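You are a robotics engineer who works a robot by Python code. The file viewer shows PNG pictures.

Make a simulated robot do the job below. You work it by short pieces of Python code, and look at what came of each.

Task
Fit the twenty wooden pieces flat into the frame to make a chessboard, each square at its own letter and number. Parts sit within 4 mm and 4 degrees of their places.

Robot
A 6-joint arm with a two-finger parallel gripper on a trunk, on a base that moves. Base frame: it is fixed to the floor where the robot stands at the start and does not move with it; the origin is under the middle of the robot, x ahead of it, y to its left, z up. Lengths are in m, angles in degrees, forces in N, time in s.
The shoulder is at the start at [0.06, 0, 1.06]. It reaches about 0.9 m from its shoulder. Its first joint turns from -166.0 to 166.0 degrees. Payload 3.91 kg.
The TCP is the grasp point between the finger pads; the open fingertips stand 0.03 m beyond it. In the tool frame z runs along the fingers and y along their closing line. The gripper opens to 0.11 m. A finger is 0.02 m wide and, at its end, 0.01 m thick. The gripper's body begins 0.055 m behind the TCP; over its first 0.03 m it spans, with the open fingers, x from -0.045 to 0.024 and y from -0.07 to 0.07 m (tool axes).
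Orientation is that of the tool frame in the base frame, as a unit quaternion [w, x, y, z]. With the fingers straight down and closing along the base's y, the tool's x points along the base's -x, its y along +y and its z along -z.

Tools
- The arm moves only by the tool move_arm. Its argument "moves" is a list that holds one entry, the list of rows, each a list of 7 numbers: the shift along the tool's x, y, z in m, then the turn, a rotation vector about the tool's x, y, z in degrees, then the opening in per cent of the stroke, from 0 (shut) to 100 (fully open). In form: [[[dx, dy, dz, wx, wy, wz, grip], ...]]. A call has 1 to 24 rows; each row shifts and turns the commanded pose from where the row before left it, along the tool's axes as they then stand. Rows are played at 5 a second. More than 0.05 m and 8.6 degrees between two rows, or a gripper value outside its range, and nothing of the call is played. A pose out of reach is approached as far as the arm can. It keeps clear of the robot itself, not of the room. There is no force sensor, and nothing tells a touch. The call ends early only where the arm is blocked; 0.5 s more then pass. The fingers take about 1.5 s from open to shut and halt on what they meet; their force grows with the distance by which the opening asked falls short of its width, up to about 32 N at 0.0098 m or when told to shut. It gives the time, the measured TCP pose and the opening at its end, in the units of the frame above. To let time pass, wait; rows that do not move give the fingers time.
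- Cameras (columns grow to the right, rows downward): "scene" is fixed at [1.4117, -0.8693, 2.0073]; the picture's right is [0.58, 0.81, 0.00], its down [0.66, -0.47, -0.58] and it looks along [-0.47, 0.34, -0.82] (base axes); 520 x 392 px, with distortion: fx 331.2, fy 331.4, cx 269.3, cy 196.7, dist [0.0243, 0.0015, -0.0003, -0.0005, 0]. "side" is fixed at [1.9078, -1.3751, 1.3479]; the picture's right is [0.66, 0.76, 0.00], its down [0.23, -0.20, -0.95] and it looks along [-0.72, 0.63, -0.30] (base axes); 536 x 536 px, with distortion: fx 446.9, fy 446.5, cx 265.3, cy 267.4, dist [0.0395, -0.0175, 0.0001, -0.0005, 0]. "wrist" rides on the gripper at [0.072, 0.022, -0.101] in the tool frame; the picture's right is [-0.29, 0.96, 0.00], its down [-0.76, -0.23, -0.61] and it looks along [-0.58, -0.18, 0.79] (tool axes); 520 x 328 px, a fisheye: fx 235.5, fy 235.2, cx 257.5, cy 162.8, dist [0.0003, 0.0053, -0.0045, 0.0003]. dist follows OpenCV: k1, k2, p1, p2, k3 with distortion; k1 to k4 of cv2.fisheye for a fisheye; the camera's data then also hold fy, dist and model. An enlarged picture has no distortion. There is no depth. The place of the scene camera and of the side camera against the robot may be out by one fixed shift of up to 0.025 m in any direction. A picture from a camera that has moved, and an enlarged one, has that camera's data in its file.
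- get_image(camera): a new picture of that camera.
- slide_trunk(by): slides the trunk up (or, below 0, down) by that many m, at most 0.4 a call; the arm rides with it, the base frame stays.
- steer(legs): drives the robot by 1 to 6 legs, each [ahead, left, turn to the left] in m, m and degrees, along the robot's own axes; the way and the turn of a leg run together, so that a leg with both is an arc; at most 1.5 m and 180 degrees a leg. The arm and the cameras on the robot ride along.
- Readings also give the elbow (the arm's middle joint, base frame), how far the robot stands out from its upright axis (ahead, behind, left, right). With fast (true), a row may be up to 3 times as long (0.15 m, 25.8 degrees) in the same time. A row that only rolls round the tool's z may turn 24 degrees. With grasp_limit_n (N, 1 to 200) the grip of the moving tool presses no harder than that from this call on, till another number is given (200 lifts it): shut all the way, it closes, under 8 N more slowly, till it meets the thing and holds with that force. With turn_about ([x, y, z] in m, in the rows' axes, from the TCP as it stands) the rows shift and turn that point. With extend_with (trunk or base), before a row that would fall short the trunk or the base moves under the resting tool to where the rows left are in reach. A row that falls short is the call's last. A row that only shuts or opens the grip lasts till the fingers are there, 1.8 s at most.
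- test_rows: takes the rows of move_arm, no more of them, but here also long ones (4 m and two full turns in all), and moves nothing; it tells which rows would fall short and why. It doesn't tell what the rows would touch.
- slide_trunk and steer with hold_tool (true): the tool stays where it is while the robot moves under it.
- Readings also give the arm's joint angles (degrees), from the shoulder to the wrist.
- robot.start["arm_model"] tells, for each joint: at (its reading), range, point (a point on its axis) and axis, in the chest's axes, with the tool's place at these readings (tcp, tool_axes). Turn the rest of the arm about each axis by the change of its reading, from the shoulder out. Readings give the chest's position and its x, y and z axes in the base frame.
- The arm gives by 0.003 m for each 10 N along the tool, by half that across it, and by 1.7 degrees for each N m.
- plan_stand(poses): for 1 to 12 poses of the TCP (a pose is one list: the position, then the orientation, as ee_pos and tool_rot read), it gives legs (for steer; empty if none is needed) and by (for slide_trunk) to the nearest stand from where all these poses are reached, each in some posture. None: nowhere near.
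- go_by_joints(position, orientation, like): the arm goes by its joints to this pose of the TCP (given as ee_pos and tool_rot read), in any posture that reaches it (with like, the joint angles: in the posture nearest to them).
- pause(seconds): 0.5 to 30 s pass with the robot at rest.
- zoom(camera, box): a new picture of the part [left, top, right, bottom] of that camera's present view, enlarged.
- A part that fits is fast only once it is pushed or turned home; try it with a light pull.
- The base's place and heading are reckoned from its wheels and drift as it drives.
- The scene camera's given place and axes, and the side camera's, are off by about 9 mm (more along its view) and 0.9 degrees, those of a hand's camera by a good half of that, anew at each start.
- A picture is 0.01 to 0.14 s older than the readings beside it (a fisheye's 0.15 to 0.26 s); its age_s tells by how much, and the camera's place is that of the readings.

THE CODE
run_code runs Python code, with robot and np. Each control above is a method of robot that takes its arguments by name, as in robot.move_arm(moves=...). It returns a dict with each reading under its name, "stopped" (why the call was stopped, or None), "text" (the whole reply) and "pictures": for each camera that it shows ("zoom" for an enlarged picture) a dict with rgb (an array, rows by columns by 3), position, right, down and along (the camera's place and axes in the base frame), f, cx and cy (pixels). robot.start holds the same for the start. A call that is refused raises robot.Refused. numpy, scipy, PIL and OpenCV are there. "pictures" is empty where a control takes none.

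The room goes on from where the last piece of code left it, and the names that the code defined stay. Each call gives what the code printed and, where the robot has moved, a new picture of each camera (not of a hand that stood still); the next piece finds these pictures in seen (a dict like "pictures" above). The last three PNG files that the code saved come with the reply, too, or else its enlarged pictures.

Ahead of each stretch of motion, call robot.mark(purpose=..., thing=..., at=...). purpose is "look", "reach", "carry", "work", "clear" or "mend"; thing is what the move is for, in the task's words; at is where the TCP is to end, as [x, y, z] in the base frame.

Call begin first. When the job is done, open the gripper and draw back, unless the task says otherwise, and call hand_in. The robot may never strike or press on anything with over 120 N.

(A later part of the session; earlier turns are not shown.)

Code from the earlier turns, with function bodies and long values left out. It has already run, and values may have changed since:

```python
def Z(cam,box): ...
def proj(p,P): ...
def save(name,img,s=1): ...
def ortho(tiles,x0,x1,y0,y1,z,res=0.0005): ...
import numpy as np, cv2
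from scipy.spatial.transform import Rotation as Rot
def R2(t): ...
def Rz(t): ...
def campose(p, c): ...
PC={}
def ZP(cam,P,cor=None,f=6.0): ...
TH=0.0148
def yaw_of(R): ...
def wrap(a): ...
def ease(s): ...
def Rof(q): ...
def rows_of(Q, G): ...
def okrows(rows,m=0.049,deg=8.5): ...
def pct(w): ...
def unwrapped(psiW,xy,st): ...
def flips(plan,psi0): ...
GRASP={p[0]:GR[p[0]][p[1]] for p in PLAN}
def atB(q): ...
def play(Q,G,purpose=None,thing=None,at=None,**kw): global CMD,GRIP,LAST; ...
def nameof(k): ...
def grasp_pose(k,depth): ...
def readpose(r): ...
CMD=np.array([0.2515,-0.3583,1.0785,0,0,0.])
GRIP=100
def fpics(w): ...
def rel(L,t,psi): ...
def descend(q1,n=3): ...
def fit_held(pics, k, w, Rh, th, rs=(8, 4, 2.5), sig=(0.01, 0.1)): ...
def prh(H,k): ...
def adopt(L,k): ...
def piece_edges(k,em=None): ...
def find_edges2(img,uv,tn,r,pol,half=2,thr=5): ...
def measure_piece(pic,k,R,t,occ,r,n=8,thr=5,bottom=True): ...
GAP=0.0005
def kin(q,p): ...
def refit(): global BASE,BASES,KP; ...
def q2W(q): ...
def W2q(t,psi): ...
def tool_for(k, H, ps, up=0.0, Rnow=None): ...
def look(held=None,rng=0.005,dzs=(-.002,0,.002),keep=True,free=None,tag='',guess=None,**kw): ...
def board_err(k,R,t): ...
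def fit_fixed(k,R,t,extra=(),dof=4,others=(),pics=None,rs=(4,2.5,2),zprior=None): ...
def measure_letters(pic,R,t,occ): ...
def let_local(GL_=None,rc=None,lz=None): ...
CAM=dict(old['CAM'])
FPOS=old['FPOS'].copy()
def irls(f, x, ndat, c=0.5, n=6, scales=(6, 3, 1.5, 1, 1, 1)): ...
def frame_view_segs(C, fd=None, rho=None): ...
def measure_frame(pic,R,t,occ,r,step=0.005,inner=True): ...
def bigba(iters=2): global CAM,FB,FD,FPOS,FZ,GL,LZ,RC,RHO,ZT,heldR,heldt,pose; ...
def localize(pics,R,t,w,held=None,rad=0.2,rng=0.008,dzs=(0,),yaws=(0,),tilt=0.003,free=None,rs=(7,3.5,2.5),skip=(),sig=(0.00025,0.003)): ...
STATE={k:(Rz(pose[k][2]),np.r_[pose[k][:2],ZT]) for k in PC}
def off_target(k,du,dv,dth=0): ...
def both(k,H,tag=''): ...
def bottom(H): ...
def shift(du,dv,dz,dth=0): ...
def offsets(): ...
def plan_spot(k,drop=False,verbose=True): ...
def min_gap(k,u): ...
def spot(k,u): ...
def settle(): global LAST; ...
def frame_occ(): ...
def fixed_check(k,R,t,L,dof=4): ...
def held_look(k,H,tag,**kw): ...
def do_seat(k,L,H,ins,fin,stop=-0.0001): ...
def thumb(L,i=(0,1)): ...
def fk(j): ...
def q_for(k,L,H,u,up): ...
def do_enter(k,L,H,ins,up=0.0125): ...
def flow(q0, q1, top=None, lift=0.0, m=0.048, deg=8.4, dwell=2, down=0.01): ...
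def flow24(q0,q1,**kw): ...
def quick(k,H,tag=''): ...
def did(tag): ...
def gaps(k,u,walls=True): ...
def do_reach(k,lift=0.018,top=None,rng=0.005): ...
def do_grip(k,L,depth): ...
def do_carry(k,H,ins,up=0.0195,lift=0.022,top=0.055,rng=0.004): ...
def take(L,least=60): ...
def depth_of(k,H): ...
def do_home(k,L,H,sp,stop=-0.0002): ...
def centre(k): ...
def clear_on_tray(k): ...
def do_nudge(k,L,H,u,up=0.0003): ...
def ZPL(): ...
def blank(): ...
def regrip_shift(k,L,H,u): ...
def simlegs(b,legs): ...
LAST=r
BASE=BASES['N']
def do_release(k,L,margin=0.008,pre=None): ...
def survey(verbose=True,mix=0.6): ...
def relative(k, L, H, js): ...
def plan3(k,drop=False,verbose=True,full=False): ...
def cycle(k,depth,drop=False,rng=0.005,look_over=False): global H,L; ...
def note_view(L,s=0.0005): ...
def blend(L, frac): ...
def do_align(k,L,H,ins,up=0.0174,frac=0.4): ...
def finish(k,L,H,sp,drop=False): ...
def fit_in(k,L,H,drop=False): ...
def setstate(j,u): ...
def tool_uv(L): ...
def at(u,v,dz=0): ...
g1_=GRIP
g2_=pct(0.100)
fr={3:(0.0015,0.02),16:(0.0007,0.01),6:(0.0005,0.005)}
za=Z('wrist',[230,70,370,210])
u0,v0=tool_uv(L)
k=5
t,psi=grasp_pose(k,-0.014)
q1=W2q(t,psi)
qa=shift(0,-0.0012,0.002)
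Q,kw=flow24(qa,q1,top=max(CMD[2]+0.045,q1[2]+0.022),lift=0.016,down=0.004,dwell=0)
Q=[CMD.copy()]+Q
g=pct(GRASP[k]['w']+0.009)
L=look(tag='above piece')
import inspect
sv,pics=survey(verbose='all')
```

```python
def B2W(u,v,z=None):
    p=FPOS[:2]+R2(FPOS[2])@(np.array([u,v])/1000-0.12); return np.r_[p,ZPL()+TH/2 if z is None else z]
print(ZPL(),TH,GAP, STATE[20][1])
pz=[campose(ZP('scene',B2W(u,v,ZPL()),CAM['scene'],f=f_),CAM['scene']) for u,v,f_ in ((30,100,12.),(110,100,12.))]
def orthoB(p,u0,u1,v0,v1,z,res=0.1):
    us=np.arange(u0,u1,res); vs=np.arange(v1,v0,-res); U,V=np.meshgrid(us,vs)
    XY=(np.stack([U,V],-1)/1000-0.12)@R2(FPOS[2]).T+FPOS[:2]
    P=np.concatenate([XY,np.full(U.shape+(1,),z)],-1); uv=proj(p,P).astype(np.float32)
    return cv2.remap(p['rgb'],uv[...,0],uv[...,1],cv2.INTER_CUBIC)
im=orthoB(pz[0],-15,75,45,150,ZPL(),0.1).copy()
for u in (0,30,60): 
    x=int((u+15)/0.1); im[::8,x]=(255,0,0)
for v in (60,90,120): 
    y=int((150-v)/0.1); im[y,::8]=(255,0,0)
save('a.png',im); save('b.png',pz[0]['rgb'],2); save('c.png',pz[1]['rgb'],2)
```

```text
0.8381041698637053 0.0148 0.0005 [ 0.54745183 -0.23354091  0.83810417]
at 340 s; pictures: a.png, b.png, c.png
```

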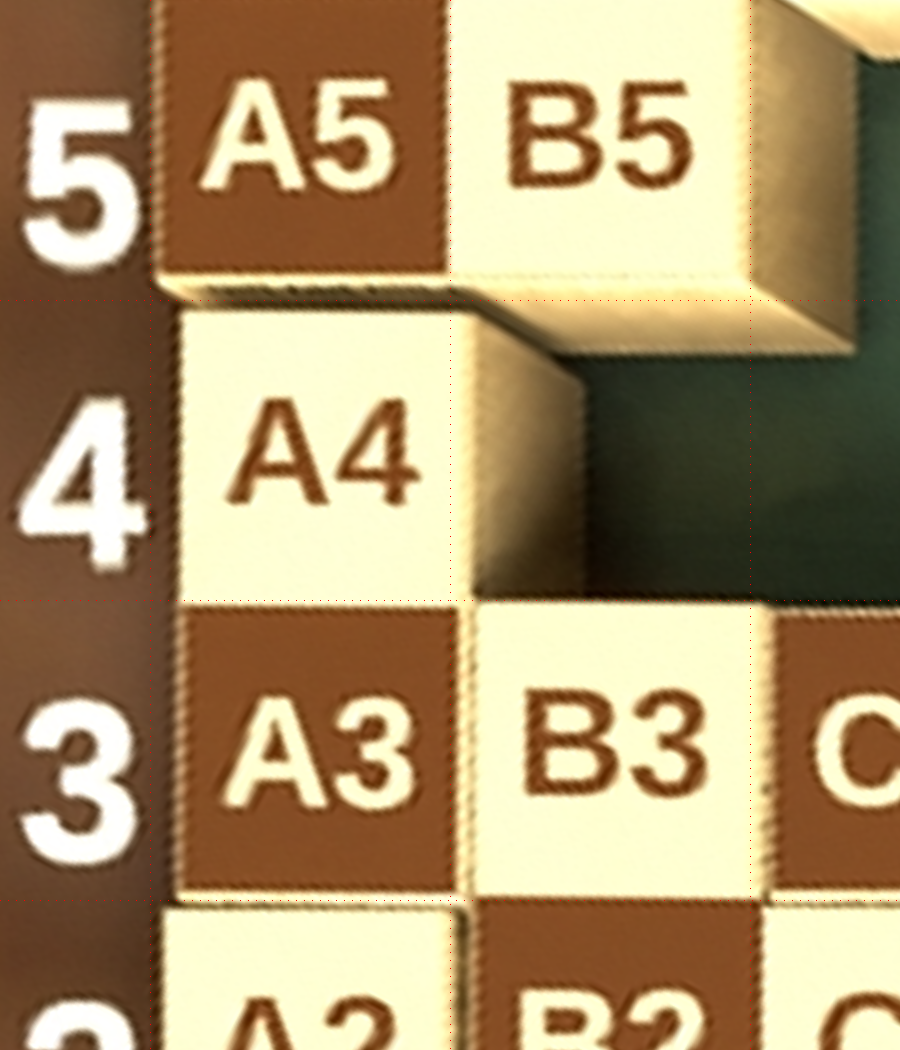

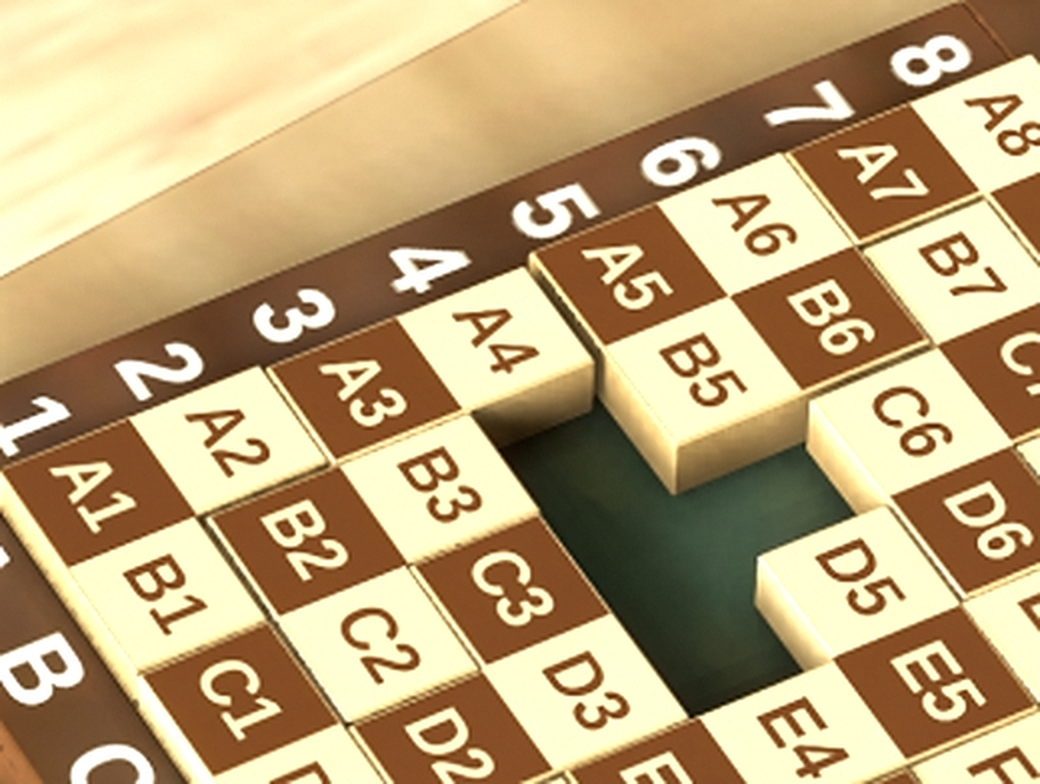

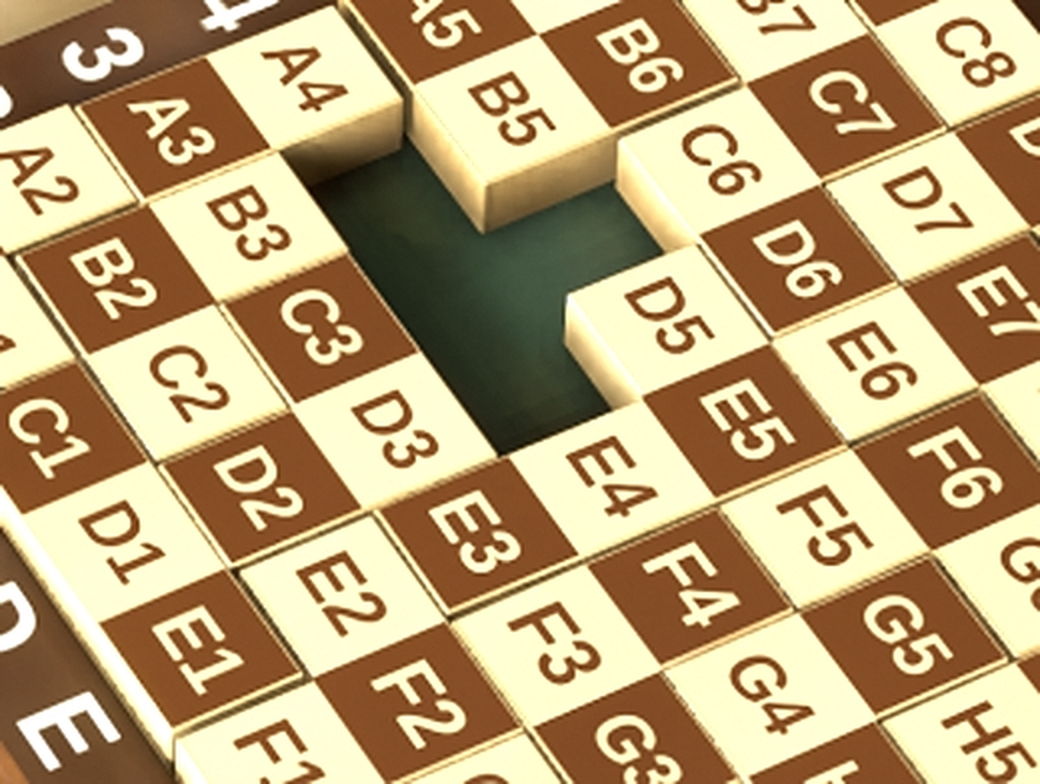

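```python
import dis
import io
def brief_dis(f):
    out=[]
    for i in dis.get_instructions(f):
        if i.opname in ('RESUME','PRECALL','CACHE','PUSH_NULL','COPY_FREE_VARS','MAKE_CELL','NOP'): continue
        nm=i.opname.replace('LOAD_FAST_LOAD_FAST','').replace('LOAD_FAST','').replace('LOAD_GLOBAL','').replace('LOAD_CONST','').replace('LOAD_DEREF','').replace('LOAD_ATTR','.').replace('LOAD_METHOD','.').replace('BINARY_SUBSCR','[]').replace('STORE_FAST','=>').replace('BINARY_OP','').replace('BUILD_','B_')
        a=i.argrepr.replace('NULL + ','').replace(' + NULL','').replace('NULL|self + ','') if i.argrepr else (str(i.arg) if i.arg is not None else '')
        if 'code object' in a: a='<code>'
        out.append(nm+a+('\n' if i.opname in('STORE_FAST','STORE_SUBSCR','POP_TOP','RETURN_VALUE','STORE_GLOBAL') else ''))
    return ' '.join(out)
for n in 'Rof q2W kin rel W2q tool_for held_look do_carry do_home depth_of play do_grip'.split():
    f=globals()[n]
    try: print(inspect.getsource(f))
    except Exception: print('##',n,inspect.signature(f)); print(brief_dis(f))
```

```text
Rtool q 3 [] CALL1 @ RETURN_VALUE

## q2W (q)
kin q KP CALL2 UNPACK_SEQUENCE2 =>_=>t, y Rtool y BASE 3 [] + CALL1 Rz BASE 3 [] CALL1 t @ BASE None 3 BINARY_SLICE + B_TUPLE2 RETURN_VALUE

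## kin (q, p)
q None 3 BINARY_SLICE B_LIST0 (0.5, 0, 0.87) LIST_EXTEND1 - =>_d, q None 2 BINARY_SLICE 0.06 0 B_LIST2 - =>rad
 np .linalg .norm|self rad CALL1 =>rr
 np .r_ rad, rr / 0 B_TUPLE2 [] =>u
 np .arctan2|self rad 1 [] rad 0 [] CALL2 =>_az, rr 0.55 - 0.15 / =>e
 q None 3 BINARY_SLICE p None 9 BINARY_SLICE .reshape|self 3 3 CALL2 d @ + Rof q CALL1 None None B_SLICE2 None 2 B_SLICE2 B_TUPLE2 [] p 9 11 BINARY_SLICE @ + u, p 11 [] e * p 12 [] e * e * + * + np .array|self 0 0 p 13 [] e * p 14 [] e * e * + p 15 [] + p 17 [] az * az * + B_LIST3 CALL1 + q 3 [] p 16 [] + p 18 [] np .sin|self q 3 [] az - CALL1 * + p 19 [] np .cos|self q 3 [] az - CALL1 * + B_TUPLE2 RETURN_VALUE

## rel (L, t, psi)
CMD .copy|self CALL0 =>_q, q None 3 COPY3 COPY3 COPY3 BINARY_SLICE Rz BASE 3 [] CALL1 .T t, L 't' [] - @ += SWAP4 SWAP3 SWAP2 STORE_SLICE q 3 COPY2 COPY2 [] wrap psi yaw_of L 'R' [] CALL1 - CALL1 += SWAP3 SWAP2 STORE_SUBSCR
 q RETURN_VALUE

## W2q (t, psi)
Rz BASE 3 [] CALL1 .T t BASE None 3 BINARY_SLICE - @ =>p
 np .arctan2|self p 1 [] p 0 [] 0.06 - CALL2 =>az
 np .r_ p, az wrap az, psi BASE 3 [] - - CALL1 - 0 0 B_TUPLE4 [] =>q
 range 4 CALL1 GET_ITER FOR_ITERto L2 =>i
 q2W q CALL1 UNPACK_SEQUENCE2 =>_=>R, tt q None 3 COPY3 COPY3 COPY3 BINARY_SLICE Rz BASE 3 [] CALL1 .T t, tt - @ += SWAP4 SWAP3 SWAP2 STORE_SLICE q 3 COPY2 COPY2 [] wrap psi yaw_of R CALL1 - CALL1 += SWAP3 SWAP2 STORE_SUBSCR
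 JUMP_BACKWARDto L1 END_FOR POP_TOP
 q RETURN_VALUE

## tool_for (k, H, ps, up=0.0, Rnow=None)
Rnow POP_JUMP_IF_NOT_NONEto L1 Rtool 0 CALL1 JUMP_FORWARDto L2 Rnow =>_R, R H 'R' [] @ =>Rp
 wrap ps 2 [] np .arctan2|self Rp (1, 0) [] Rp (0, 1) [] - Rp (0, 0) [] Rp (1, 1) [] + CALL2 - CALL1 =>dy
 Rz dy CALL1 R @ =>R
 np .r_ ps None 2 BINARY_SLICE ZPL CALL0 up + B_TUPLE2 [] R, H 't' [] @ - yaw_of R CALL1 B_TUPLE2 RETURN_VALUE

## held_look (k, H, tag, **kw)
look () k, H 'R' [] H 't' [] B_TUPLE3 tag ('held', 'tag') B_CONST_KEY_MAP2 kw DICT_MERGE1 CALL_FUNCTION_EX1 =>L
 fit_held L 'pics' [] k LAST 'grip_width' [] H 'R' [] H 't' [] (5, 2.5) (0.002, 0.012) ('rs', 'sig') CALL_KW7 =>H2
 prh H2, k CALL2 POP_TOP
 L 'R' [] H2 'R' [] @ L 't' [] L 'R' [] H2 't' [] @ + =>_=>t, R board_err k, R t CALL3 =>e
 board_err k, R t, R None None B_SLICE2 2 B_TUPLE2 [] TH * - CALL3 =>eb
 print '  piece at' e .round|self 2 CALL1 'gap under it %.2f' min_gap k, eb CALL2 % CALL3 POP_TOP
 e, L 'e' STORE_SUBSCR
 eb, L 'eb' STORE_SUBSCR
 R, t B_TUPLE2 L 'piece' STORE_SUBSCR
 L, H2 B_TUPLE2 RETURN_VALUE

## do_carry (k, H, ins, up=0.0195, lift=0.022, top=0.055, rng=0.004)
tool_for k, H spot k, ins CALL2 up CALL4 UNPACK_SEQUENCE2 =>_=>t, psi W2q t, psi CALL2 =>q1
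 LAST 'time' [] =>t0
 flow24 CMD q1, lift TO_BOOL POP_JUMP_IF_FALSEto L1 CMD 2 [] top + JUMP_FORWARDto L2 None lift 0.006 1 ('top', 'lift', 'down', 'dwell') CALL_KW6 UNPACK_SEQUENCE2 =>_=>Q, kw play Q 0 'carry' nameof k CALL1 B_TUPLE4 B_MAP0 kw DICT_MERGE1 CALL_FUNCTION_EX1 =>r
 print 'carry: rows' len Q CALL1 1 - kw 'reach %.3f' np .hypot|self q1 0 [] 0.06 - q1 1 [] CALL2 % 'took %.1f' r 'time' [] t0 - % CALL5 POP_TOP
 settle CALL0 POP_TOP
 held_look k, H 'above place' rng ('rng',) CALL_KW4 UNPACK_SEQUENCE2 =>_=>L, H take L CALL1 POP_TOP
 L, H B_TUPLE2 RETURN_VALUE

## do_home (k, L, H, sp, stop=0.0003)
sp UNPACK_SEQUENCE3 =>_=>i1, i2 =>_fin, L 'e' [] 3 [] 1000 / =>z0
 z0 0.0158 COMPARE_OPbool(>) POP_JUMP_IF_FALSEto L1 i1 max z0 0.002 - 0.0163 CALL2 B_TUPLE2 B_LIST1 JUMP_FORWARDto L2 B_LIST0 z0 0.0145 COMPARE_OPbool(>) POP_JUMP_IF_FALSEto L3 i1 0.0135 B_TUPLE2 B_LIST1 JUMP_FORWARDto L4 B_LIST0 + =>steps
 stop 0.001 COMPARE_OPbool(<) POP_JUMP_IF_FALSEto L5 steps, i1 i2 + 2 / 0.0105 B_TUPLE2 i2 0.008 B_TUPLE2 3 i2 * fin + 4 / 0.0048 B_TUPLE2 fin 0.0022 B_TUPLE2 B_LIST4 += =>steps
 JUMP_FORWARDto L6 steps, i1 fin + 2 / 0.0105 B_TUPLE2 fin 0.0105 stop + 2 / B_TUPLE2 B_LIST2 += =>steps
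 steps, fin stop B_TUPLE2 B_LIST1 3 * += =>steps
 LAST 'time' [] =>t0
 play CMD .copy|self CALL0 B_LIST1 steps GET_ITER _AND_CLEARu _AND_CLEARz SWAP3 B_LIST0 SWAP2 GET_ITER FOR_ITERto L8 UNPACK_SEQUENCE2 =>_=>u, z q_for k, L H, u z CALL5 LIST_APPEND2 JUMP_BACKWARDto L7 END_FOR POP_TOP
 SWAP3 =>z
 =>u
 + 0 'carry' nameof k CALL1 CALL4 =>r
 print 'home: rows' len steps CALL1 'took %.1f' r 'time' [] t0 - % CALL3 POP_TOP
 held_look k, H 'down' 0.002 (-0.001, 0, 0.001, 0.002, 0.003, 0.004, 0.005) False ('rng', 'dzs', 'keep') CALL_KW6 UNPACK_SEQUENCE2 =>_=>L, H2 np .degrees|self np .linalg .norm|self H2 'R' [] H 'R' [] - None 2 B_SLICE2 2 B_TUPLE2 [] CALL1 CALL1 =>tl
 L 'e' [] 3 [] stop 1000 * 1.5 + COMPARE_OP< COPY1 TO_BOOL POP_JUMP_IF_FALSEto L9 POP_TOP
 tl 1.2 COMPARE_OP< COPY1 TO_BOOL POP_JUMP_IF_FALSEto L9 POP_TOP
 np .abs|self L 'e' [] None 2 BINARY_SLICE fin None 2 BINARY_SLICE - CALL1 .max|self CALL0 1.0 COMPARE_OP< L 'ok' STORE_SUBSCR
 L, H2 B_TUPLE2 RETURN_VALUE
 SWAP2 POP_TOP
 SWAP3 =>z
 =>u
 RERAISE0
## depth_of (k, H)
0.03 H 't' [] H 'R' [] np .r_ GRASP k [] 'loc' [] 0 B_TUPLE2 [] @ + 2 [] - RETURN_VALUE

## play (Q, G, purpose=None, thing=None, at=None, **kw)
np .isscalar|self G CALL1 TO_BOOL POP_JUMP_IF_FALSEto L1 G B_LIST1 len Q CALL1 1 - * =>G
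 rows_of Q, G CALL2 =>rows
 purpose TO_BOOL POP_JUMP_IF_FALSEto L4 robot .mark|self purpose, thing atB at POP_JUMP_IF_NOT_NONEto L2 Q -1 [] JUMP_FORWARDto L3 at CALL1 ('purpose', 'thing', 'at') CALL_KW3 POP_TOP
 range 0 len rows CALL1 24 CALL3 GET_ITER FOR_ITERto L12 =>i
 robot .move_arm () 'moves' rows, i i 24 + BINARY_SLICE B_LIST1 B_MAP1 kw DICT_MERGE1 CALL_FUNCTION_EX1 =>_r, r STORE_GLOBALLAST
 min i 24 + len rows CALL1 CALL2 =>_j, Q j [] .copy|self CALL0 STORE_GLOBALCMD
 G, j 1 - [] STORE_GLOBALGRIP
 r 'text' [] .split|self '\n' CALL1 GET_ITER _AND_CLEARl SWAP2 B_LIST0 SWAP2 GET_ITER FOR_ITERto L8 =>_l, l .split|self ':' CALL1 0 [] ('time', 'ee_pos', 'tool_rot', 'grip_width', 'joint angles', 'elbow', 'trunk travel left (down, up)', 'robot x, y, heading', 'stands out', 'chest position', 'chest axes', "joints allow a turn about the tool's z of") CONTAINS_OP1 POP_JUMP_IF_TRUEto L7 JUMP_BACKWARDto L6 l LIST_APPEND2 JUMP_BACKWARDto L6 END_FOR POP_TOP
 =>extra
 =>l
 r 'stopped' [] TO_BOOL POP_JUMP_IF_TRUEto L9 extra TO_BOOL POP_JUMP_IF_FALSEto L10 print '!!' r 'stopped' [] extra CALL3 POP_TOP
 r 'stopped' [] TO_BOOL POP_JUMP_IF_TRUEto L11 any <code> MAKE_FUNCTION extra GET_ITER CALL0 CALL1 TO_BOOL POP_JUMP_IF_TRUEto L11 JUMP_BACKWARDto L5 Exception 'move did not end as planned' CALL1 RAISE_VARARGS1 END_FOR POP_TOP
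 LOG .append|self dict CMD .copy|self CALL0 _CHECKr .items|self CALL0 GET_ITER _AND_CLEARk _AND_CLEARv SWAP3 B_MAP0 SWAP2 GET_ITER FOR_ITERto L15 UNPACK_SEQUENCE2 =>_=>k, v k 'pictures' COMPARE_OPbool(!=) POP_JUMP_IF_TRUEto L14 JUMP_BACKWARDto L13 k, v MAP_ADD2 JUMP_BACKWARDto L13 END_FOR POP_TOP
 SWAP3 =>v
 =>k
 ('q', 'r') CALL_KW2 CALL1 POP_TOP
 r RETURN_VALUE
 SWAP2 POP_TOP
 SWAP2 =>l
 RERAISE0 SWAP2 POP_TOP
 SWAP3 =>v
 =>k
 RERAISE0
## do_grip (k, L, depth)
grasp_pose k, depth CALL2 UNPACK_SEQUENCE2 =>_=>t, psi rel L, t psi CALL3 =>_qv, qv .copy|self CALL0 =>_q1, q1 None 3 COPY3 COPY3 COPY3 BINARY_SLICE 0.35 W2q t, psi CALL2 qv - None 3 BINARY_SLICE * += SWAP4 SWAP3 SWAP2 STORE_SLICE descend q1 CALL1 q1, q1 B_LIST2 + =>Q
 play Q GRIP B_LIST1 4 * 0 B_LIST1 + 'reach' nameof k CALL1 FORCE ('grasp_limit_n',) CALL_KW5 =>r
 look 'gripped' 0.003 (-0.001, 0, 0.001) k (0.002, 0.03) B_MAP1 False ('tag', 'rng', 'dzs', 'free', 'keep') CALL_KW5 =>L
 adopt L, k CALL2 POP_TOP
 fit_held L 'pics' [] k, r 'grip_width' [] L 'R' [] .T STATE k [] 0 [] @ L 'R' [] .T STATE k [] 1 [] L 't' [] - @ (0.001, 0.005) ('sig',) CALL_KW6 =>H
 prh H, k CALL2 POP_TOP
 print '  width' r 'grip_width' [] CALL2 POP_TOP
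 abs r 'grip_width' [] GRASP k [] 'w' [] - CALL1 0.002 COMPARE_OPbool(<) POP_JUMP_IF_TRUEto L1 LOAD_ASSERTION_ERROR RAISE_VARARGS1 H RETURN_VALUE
at 340 s; pictures: none, as the robot has not moved
```

```python
k=5
H=do_grip(5,L,0.0048)
print(depth_of(k,H), PC[5].c)
try:
    sp=plan3(5); print(sp)
except Exception as e: print('plan',e)
for u in ([0,0.4,0],[1.1,0.4,0],[0,0.6,-0.2],[0,0.4,-0.3]):
    print(u, min_gap(5,np.array(u,float)))
```

```text
gripped miss [-0.1  0.7 -1.3] 0.40 deg tilt [0.02 0.12] n 248 med 0.23 inl 1.00
held: grip point [ 0.1  -0.13 24.7 ] depth 5.3 tilt [ 0.29 -0.14] yaw 0.05 n 366 med 0.16 inl 1.00
  width 0.0583
0.0052965385218290036 [2.5  3.75]
plan 5 enter [ 1.06  0.63 -0.19] gap 0.23 | at rim [ 1.07  0.34 -0.09] 0.20 | end [ 1.05  0.22 -0.09] 0.21
(array([ 1.05753543,  0.63309132, -0.18965259]), array([ 1.06980489,  0.33848101, -0.09142283]), array([ 1.05041339,  0.2182563 , -0.0862869 ]))
[0, 0.4, 0] -0.854669214494983
[1.1, 0.4, 0] 0.13636325845749964
[0, 0.6, -0.2] -0.8305836708174612
[0, 0.4, -0.3] -0.8185408989787004
at 341 s; pictures: scene, wrist, side, 1184_zoom.png, 1185_zoom.png, 1186_zoom.png
```

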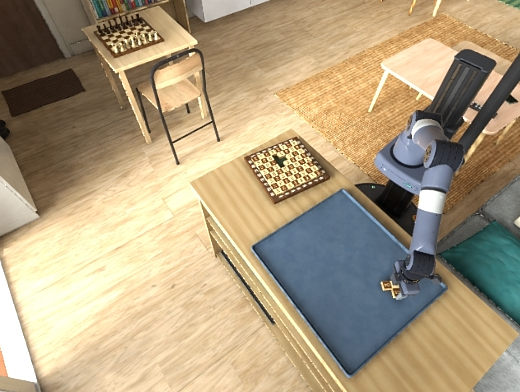

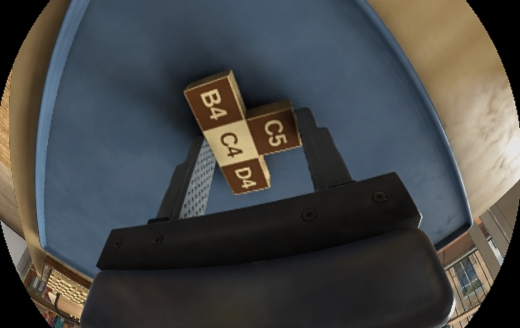

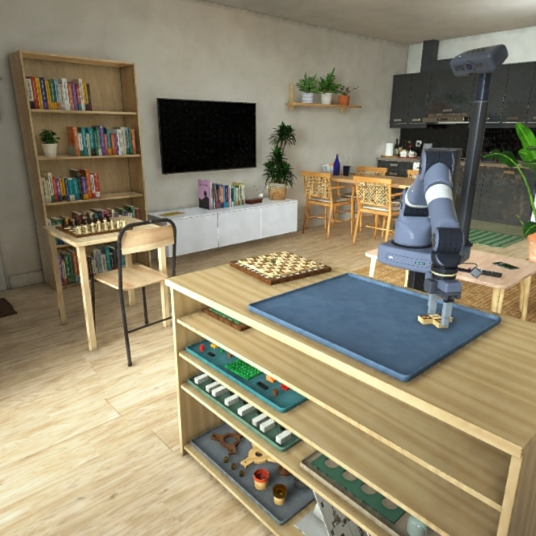

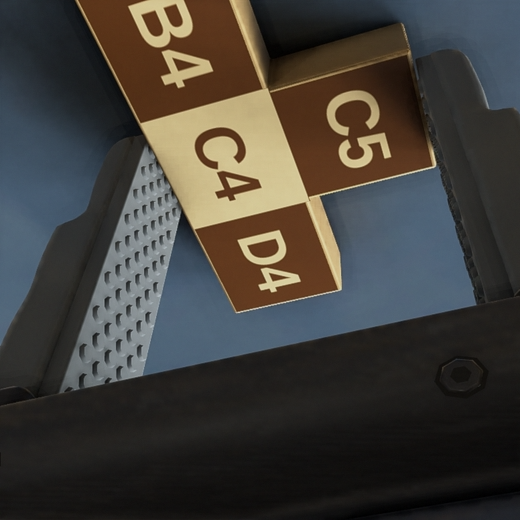

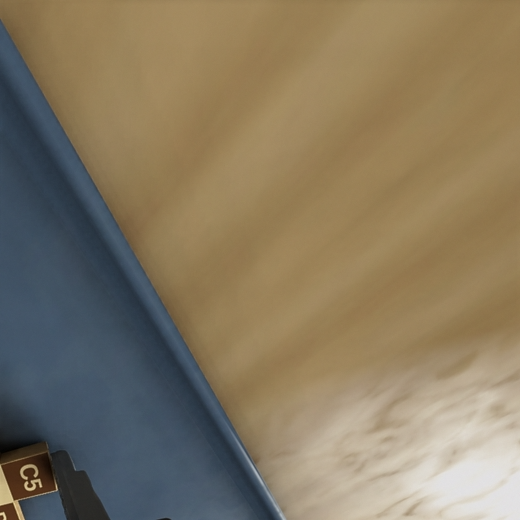

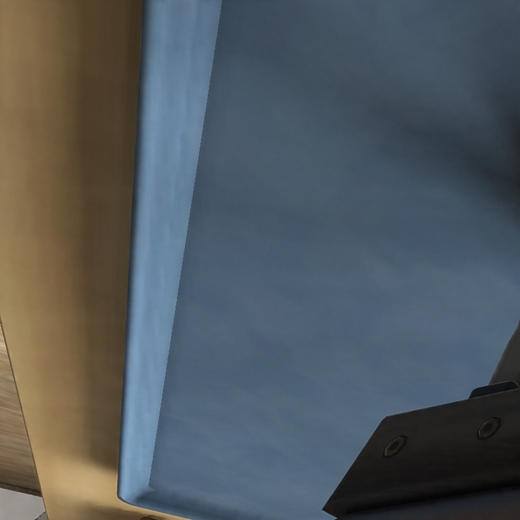

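```python
PIV=np.array([-0.0445,-0.0075,-TH])
def tiltW(q): return Rot.from_rotvec(Rz(BASE[3])@np.r_[q[4:6],0]).as_matrix()
def tilted(H,u,up,phi,R_unt=None):
    ps=spot(5,np.array(u,float)); R0=Rz(ps[2]); P=np.r_[ps[:2],ZPL()+up]+R0@PIV; rv=-np.radians(phi)*R0[:,1]
    t,psi=tool_for(5,H,ps,up,R_unt); return P+Rot.from_rotvec(rv).as_matrix()@(t-P),psi,(Rz(BASE[3]).T@rv)[:2]
def q_tilt(L,H,u,up,phi):
    Ru=tiltW(CMD).T@L['R']; t,psi,rv=tilted(H,u,up,phi,Ru); q=CMD.copy()
    q[:3]+=Rz(BASE[3]).T@(t-L['t']); q[3]+=wrap(psi-yaw_of(Ru)); q[4:6]=rv; return q
def ends(R,t):
    out={}
    for n,c in dict(B4w=(30.5,105),stemW=(60.5,135),stemN=(75,149.5),D4e=(119.5,105)).items():
        p=t+R@np.r_[np.array(c)/1000-PC[5].c*0.03,-TH]; uv=(R2(FPOS[2]).T@(p[:2]-FPOS[:2])+0.12)*1000
        out[n]=np.r_[uv-c,(p[2]-ZPL())*1000].round(2)
    return out
def tlook(H,tag,**kw):
    R,t=q2W(CMD); L,H=held_look(5,H,tag,guess=(tiltW(CMD)@R,t+kw.pop('d',0)),keep=False,**kw); print('  ends (du,dv,height over the tops)',ends(*L['piece'])); return L,H
t,psi,rv=tilted(H,[3.2,0.5,-0.15],0.0200,6)
q1=W2q(t,psi); qq=q1.copy(); qq[4:6]=rv
q1[:3]+=Rz(BASE[3]).T@(t-q2W(qq)[1])
Q,kw=flow24(CMD,q1,top=CMD[2]+0.055,lift=0.022,down=0.006,dwell=1)
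Q=[q.copy() for q in Q]
D=np.array([np.linalg.norm(q[:2]-Q[0][:2]) for q in Q]); s=D/D[-1]
for q,si in zip(Q,s): q[4:6]=rv*np.clip((si-0.3)/0.7,0,1)
rows=rows_of(Q,[0]*(len(Q)-1)); print(kw,len(rows),okrows(rows)); print(np.array(rows).round(3)); print(np.array(Q).round(4))
if len(rows)<=24: print(robot.test_rows(moves=[[list(map(float,r)) for r in rows]])['text'])
```

```text
{} 23 True
[[ 0.000e+00  0.000e+00 -9.000e-03  0.000e+00  0.000e+00  0.000e+00
   0.000e+00]
 [-1.000e-03 -1.000e-03 -1.800e-02  0.000e+00  0.000e+00 -1.730e-01
   0.000e+00]
 [-1.300e-02 -2.400e-02 -1.900e-02  0.000e+00  0.000e+00 -4.350e+00
   0.000e+00]
 [-1.800e-02 -4.000e-02 -8.000e-03  0.000e+00  0.000e+00 -6.890e+00
   0.000e+00]
 [-1.400e-02 -4.400e-02 -1.000e-03  0.000e+00  0.000e+00 -7.186e+00
   0.000e+00]
 [-8.000e-03 -4.500e-02  0.000e+00  0.000e+00  0.000e+00 -7.191e+00
   0.000e+00]
 [-3.000e-03 -4.600e-02  0.000e+00  0.000e+00  0.000e+00 -7.191e+00
   0.000e+00]
 [ 3.000e-03 -4.600e-02  0.000e+00 -4.210e-01 -9.000e-02 -7.191e+00
   0.000e+00]
 [ 9.000e-03 -4.500e-02 -0.000e+00 -5.080e-01 -1.770e-01 -7.191e+00
   0.000e+00]
 [ 1.400e-02 -4.400e-02 -1.000e-03 -4.820e-01 -2.390e-01 -7.191e+00
   0.000e+00]
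 [ 2.000e-02 -4.100e-02 -1.000e-03 -4.480e-01 -2.970e-01 -7.191e+00
   0.000e+00]
 [ 2.500e-02 -3.900e-02 -2.000e-03 -4.070e-01 -3.510e-01 -7.191e+00
   0.000e+00]
 [ 2.900e-02 -3.500e-02 -2.000e-03 -3.600e-01 -3.990e-01 -7.191e+00
   0.000e+00]
 [ 3.400e-02 -3.100e-02 -2.000e-03 -3.070e-01 -4.410e-01 -7.191e+00
   0.000e+00]
 [ 3.700e-02 -2.700e-02 -3.000e-03 -2.490e-01 -4.760e-01 -7.191e+00
   0.000e+00]
 [ 4.000e-02 -2.200e-02 -3.000e-03 -1.880e-01 -5.040e-01 -7.189e+00
   0.000e+00]
 [ 4.300e-02 -1.700e-02 -1.000e-03 -1.230e-01 -5.210e-01 -7.158e+00
   0.000e+00]
 [ 3.500e-02 -9.000e-03  2.000e-03 -5.000e-02 -4.180e-01 -5.631e+00
   0.000e+00]
 [ 2.200e-02 -3.000e-03  4.000e-03 -1.100e-02 -2.540e-01 -3.405e+00
   0.000e+00]
 [ 6.000e-03 -0.000e+00  6.000e-03 -0.000e+00 -6.200e-02 -8.310e-01
   0.000e+00]
 [ 0.000e+00  0.000e+00  3.000e-03  0.000e+00  0.000e+00  0.000e+00
   0.000e+00]
 [ 0.000e+00  0.000e+00  1.000e-03  0.000e+00  0.000e+00  0.000e+00
   0.000e+00]
 [ 0.000e+00  0.000e+00  0.000e+00  0.000e+00  0.000e+00  0.000e+00
   0.000e+00]]
[[ 0.5901  0.3171  0.8488 -0.6892  0.     -0.    ]
 [ 0.5901  0.3171  0.8574 -0.6892  0.     -0.    ]
 [ 0.5899  0.316   0.8757 -0.6862  0.     -0.    ]
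 [ 0.5849  0.2886  0.895  -0.6102  0.     -0.    ]
 [ 0.5769  0.2453  0.9032 -0.49    0.     -0.    ]
 [ 0.5686  0.2002  0.9038 -0.3645  0.     -0.    ]
 [ 0.5602  0.155   0.9038 -0.239   0.     -0.    ]
 [ 0.5519  0.1098  0.9038 -0.1135  0.     -0.    ]
 [ 0.5435  0.0646  0.9038  0.012   0.0073 -0.0019]
 [ 0.5352  0.0194  0.9038  0.1375  0.0163 -0.0044]
 [ 0.5269 -0.0258  0.9038  0.263   0.0254 -0.0068]
 [ 0.5185 -0.071   0.9038  0.3885  0.0344 -0.0092]
 [ 0.5102 -0.1162  0.9038  0.514   0.0435 -0.0116]
 [ 0.5018 -0.1614  0.9038  0.6395  0.0526 -0.014 ]
 [ 0.4935 -0.2066  0.9038  0.765   0.0616 -0.0164]
 [ 0.4852 -0.2518  0.9038  0.8905  0.0707 -0.0188]
 [ 0.4768 -0.297   0.9033  1.0159  0.0797 -0.0213]
 [ 0.4685 -0.342   0.9005  1.1409  0.0888 -0.0237]
 [ 0.462  -0.3774  0.8956  1.2392  0.0958 -0.0256]
 [ 0.458  -0.3988  0.8892  1.2986  0.1001 -0.0267]
 [ 0.4571 -0.404   0.8822  1.3131  0.1012 -0.027 ]
 [ 0.4571 -0.404   0.8788  1.3131  0.1012 -0.027 ]
 [ 0.4571 -0.404   0.8777  1.3131  0.1012 -0.027 ]
 [ 0.4571 -0.404   0.8777  1.3131  0.1012 -0.027 ]]
every row is in reach
at 341 s; pictures: scene, wrist, side
```

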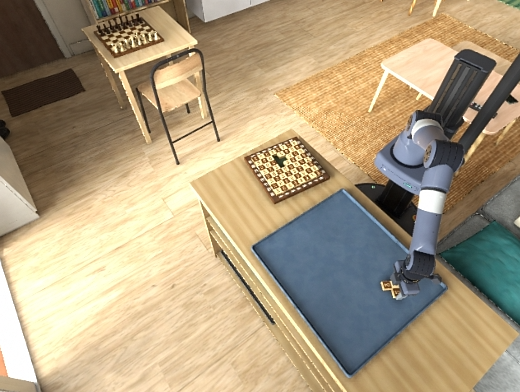

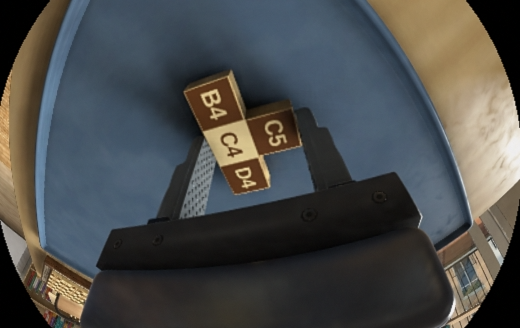

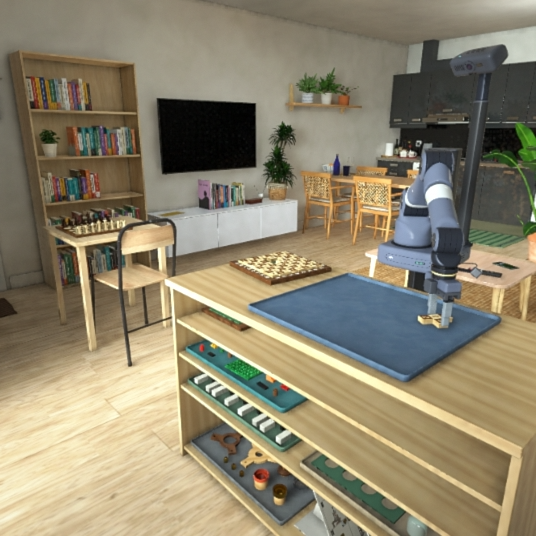

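```python
R_,t_=q2W(Q[-1]); R_=tiltW(Q[-1])@R_
pe=ends(R_@H['R'],t_+R_@H['t']); print('planned',pe)
assert 4<pe['B4w'][2]<7 and pe['D4e'][2]>12
r=play(Q,0,'carry',nameof(5),**kw); settle()
L,H=tlook(H,'above place',rng=0.004)
for j in (20,19,3,10,8,1):
    o=[o for o in L['objs'] if o['k']==j]
    if o: print(j,board_err(j,*STATE[j])[:3].round(2),'wrist',board_err(j,o[0]['R'],o[0]['t'])[:3].round(2),L['cnt'].get(j))
```

```text
planned {'B4w': array([3.28, 0.65, 4.97]), 'stemW': array([3.17, 0.57, 8.33]), 'stemN': array([3.12, 0.54, 9.95]), 'D4e': array([ 2.74,  0.42, 14.72])}
above place miss [ 0.9 -0.2 -0.9] -0.15 deg tilt [ 5.76 -0.57] n 1245 med 0.24 inl 0.96
held: grip point [ 0.06 -0.15 24.65] depth 5.4 tilt [ 0.41 -0.31] yaw 0.01 n 357 med 0.12 inl 1.00
  piece at [ 2.3   0.47 -0.25 23.65] gap under it -2.57
  ends (du,dv,height over the tops) {'B4w': array([4.14, 0.78, 4.07]), 'stemW': array([4.08, 0.64, 7.53]), 'stemN': array([4.05, 0.57, 9.21]), 'D4e': array([ 3.61,  0.36, 13.7 ])}
20 [ 1.66 -0.4  -0.39] wrist [ 1.69 -0.39 -0.46] 87
19 [ 0.23 -0.55  0.54] wrist [ 0.23 -0.55  0.54] None
3 [ 0.23 -0.41 -0.25] wrist [ 0.56 -0.31 -0.22] 54
10 [ 0.57  0.78 -0.86] wrist [ 0.67  0.71 -0.85] 61
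8 [0.39 1.41 0.08] wrist [0.49 1.54 0.1 ] 53
1 [-0.66  1.37  0.13] wrist [-0.61  1.13  0.07] 162
at 347 s; pictures: scene, wrist, side, 1194_zoom.png, 1195_zoom.png, 1196_zoom.png
```

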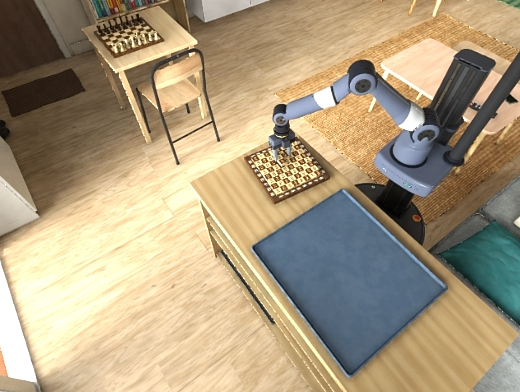

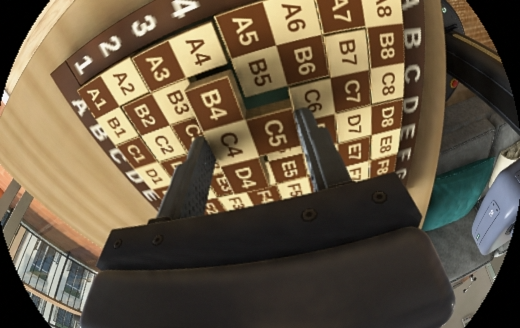

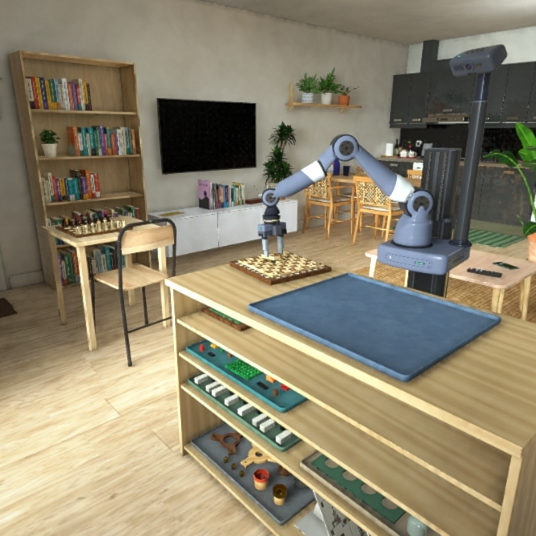

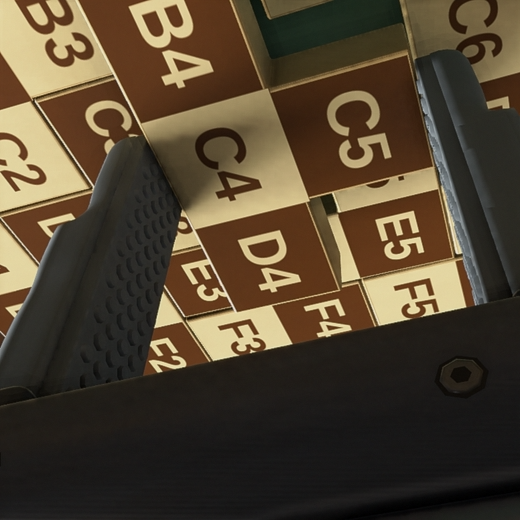

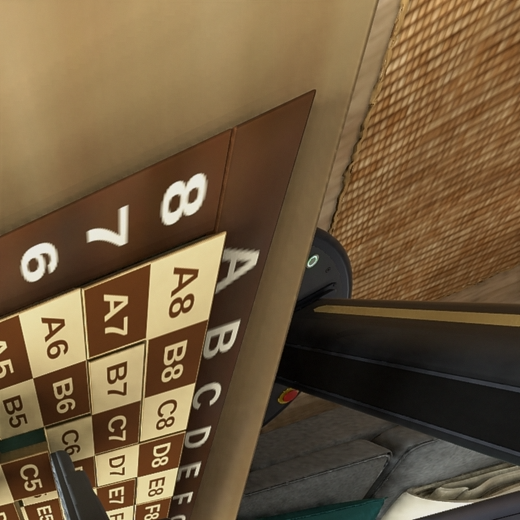

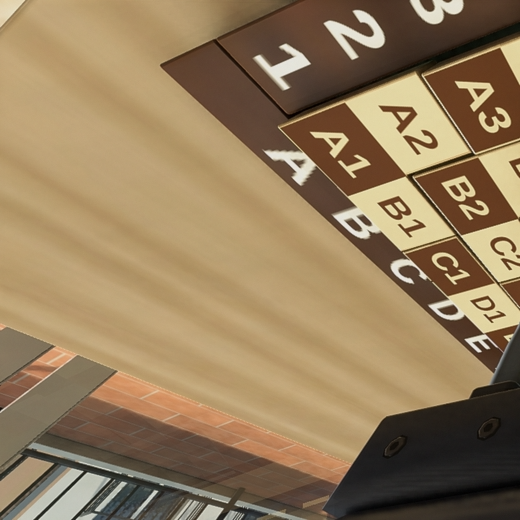

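```python
take(L)
Lb=blend(L,0.6)
steps=[([3.6,0.45,-0.15],0.0165),([3.3,0.45,-0.15],0.0135),([2.9,0.45,-0.15],0.0119),([1.8,0.45,-0.15],0.0117),([0.4,0.45,-0.15],0.0117),([-0.3,0.45,-0.15],0.0117),([-0.3,0.45,-0.15],0.0117),([-0.3,0.45,-0.15],0.0117)]
Q=[CMD.copy()]+[q_tilt(Lb,H,u,z,6) for u,z in steps]
print(np.array(rows_of(Q,[0]*(len(Q)-1))).round(4))
r=play(Q,0,'carry',nameof(5))
L,H=tlook(H,'end in',rng=0.003,free={20:(0.0015,0.02)})
for j in (20,19,3,10,8,1):
    o=[o for o in L['objs'] if o['k']==j]
    if o: print(j,board_err(j,*STATE[j])[:3].round(2),'wrist',board_err(j,o[0]['R'],o[0]['t'])[:3].round(2),L['cnt'].get(j))
save('a.png',L['pics'][0]['rgb'],1.5); save('b.png',ZP('scene',B2W(60,110,ZPL()),CAM['scene'],f=10.)['rgb'],1.5); save('c.png',ZP('side',B2W(60,110,ZPL()),CAM['side'],f=12.)['rgb'],1.5)
```

```text
[[ 4.000e-04 -0.000e+00  2.900e-03 -0.000e+00 -0.000e+00 -1.173e-01
   0.000e+00]
 [ 6.000e-04  0.000e+00  3.000e-03  0.000e+00  0.000e+00  0.000e+00
   0.000e+00]
 [ 6.000e-04  0.000e+00  1.500e-03  0.000e+00  0.000e+00  0.000e+00
   0.000e+00]
 [ 1.100e-03  0.000e+00  1.000e-04  0.000e+00  0.000e+00  0.000e+00
   0.000e+00]
 [ 1.400e-03  0.000e+00 -1.000e-04  0.000e+00  0.000e+00  0.000e+00
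   0.000e+00]
 [ 7.000e-04  0.000e+00 -1.000e-04  0.000e+00  0.000e+00  0.000e+00
   0.000e+00]
 [ 0.000e+00  0.000e+00  0.000e+00  0.000e+00  0.000e+00  0.000e+00
   0.000e+00]
 [ 0.000e+00  0.000e+00  0.000e+00  0.000e+00  0.000e+00  0.000e+00
   0.000e+00]]
end in miss [-0.4 -0.  -0.3] 0.23 deg tilt [ 5.82 -0.51] n 1085 med 0.29 inl 0.97
held: grip point [-1.000e-02 -1.800e-01  2.474e+01] depth 5.3 tilt [ 0.54 -0.39] yaw -0.02 n 354 med 0.17 inl 1.00
  piece at [-2.89  0.43  0.29 16.38] gap under it -2.20
  ends (du,dv,height over the tops) {'B4w': array([-0.92,  0.37, -3.34]), 'stemW': array([-1.28,  0.5 ,  0.26]), 'stemN': array([-1.45,  0.56,  2.  ]), 'D4e': array([-1.48,  0.77,  6.56])}
20 [ 1.69 -0.39 -0.46] wrist [ 1.51 -0.27 -0.05] 39
19 [ 0.23 -0.55  0.54] wrist [ 0.23 -0.55  0.54] None
3 [ 0.23 -0.41 -0.25] wrist [ 0.55 -0.3  -0.26] 37
10 [ 0.67  0.71 -0.85] wrist [ 0.76  0.68 -0.83] 47
8 [0.39 1.41 0.08] wrist [0.5  1.03 0.12] 68
1 [-0.61  1.13  0.07] wrist [-0.58  1.19  0.03] 152
at 349 s; pictures: scene, wrist, side, a.png, b.png, c.png
```

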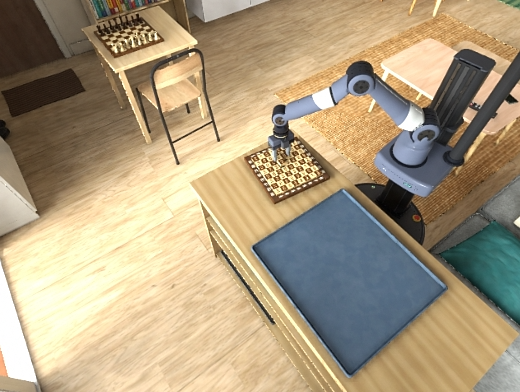

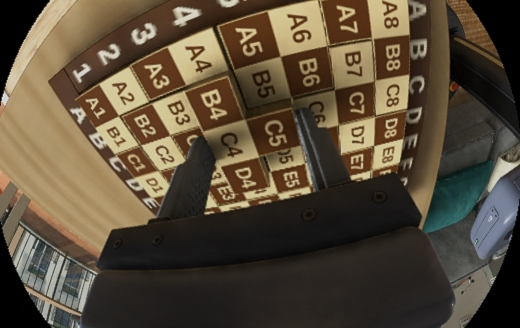

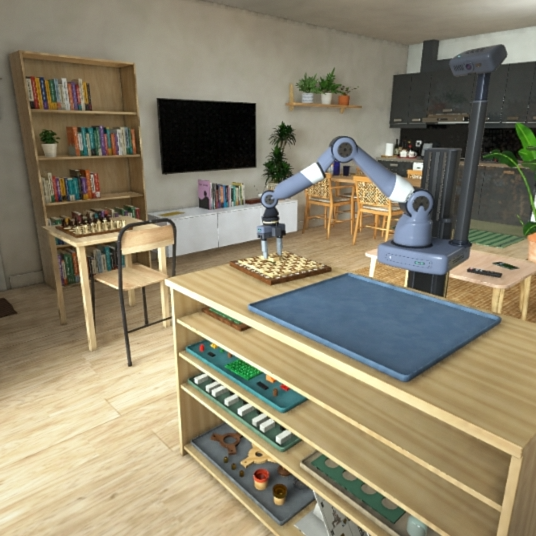

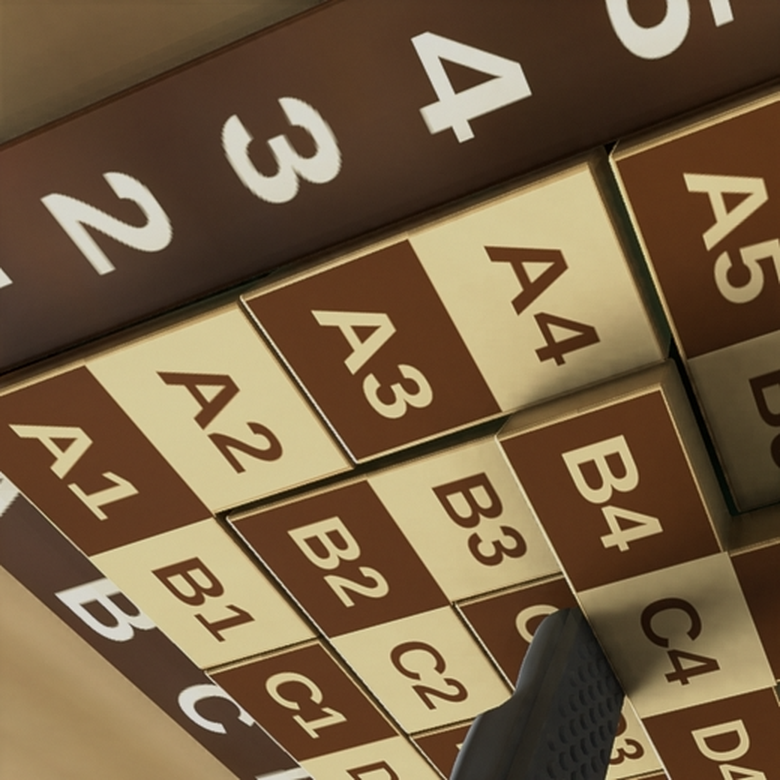

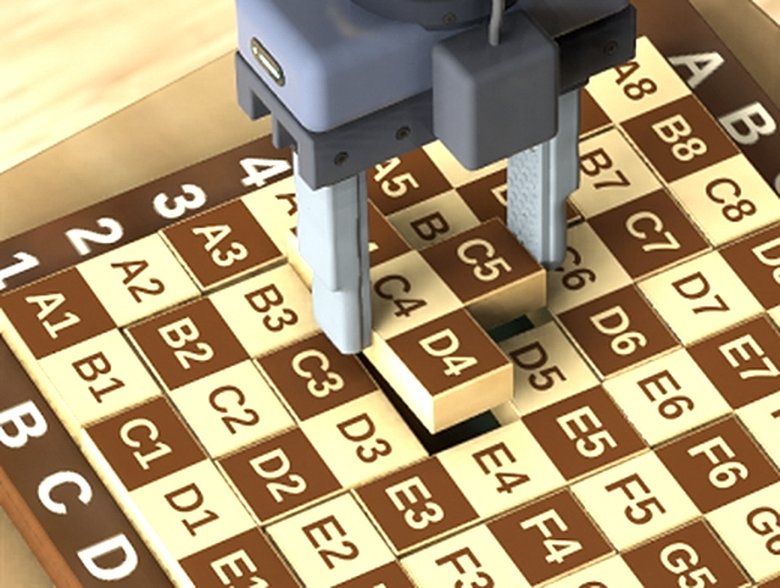

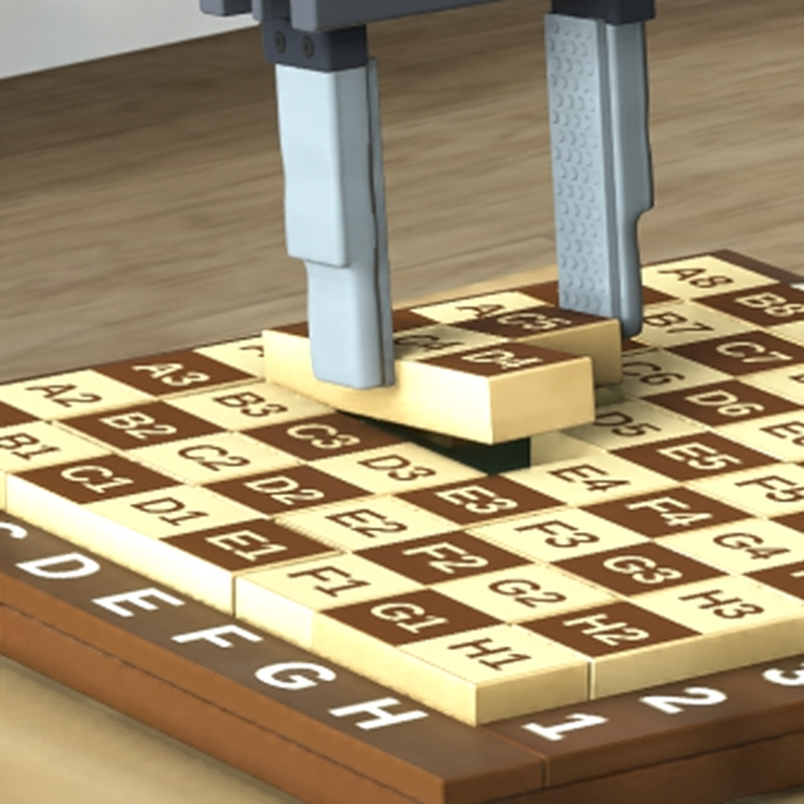

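```python
setstate(20,[-0.3,-0.3,0.5])
L,H=tlook(H,'end in',rng=0.002,free={20:(0.0015,0.03)})
for j in (20,19,3,10,8,1):
    o=[o for o in L['objs'] if o['k']==j]
    if o: print(j,board_err(j,*STATE[j])[:3].round(2),'wrist',board_err(j,o[0]['R'],o[0]['t'])[:3].round(2),L['cnt'].get(j))
adopt(L,20)
print(plan3(5))
F=fixed_check(5,*L['piece'],L)
print(ends(F['R'],F['t']) if F else None)
```

```text
end in miss [-0.4 -0.  -0.3] 0.22 deg tilt [ 5.82 -0.52] n 1077 med 0.27 inl 0.96
held: grip point [-1.000e-02 -1.900e-01  2.476e+01] depth 5.2 tilt [ 0.56 -0.41] yaw -0.03 n 354 med 0.18 inl 1.00
  piece at [-2.91  0.42  0.3  16.37] gap under it 0.16
  ends (du,dv,height over the tops) {'B4w': array([-0.94,  0.36, -3.37]), 'stemW': array([-1.3 ,  0.5 ,  0.25]), 'stemN': array([-1.47,  0.57,  2.01]), 'D4e': array([-1.5 ,  0.78,  6.57])}
20 [-0.3 -0.3  0.5] wrist [-0.62 -0.27  0.41] 55
19 [ 0.23 -0.55  0.54] wrist [ 0.23 -0.55  0.54] None
3 [ 0.23 -0.41 -0.25] wrist [ 0.53 -0.3  -0.26] 38
10 [ 0.67  0.71 -0.85] wrist [ 0.76  0.68 -0.83] 47
8 [0.39 1.41 0.08] wrist [0.49 1.03 0.12] 68
1 [-0.61  1.13  0.07] wrist [-0.6   1.19  0.02] 152
plan 5 enter [ 0.01  0.62 -0.18] gap 1.14 | at rim [-0.    0.41 -0.07] 0.85 | end [ 0.    0.27 -0.07] 0.70
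(array([ 0.0063928 ,  0.61584211, -0.18104085]), array([-0.00120787,  0.41144488, -0.06994742]), array([ 2.23433539e-04,  2.67059557e-01, -6.93606126e-02]))
  fixed cams [-2.62 -0.09  0.29 16.11] [94, 95] med 0.17
{'B4w': array([-0.65, -0.15, -3.64]), 'stemW': array([-1.  , -0.02, -0.02]), 'stemN': array([-1.17,  0.05,  1.74]), 'D4e': array([-1.21,  0.25,  6.3 ])}
at 349 s; pictures: 1211_zoom.png, 1212_zoom.png, 1213_zoom.png
```

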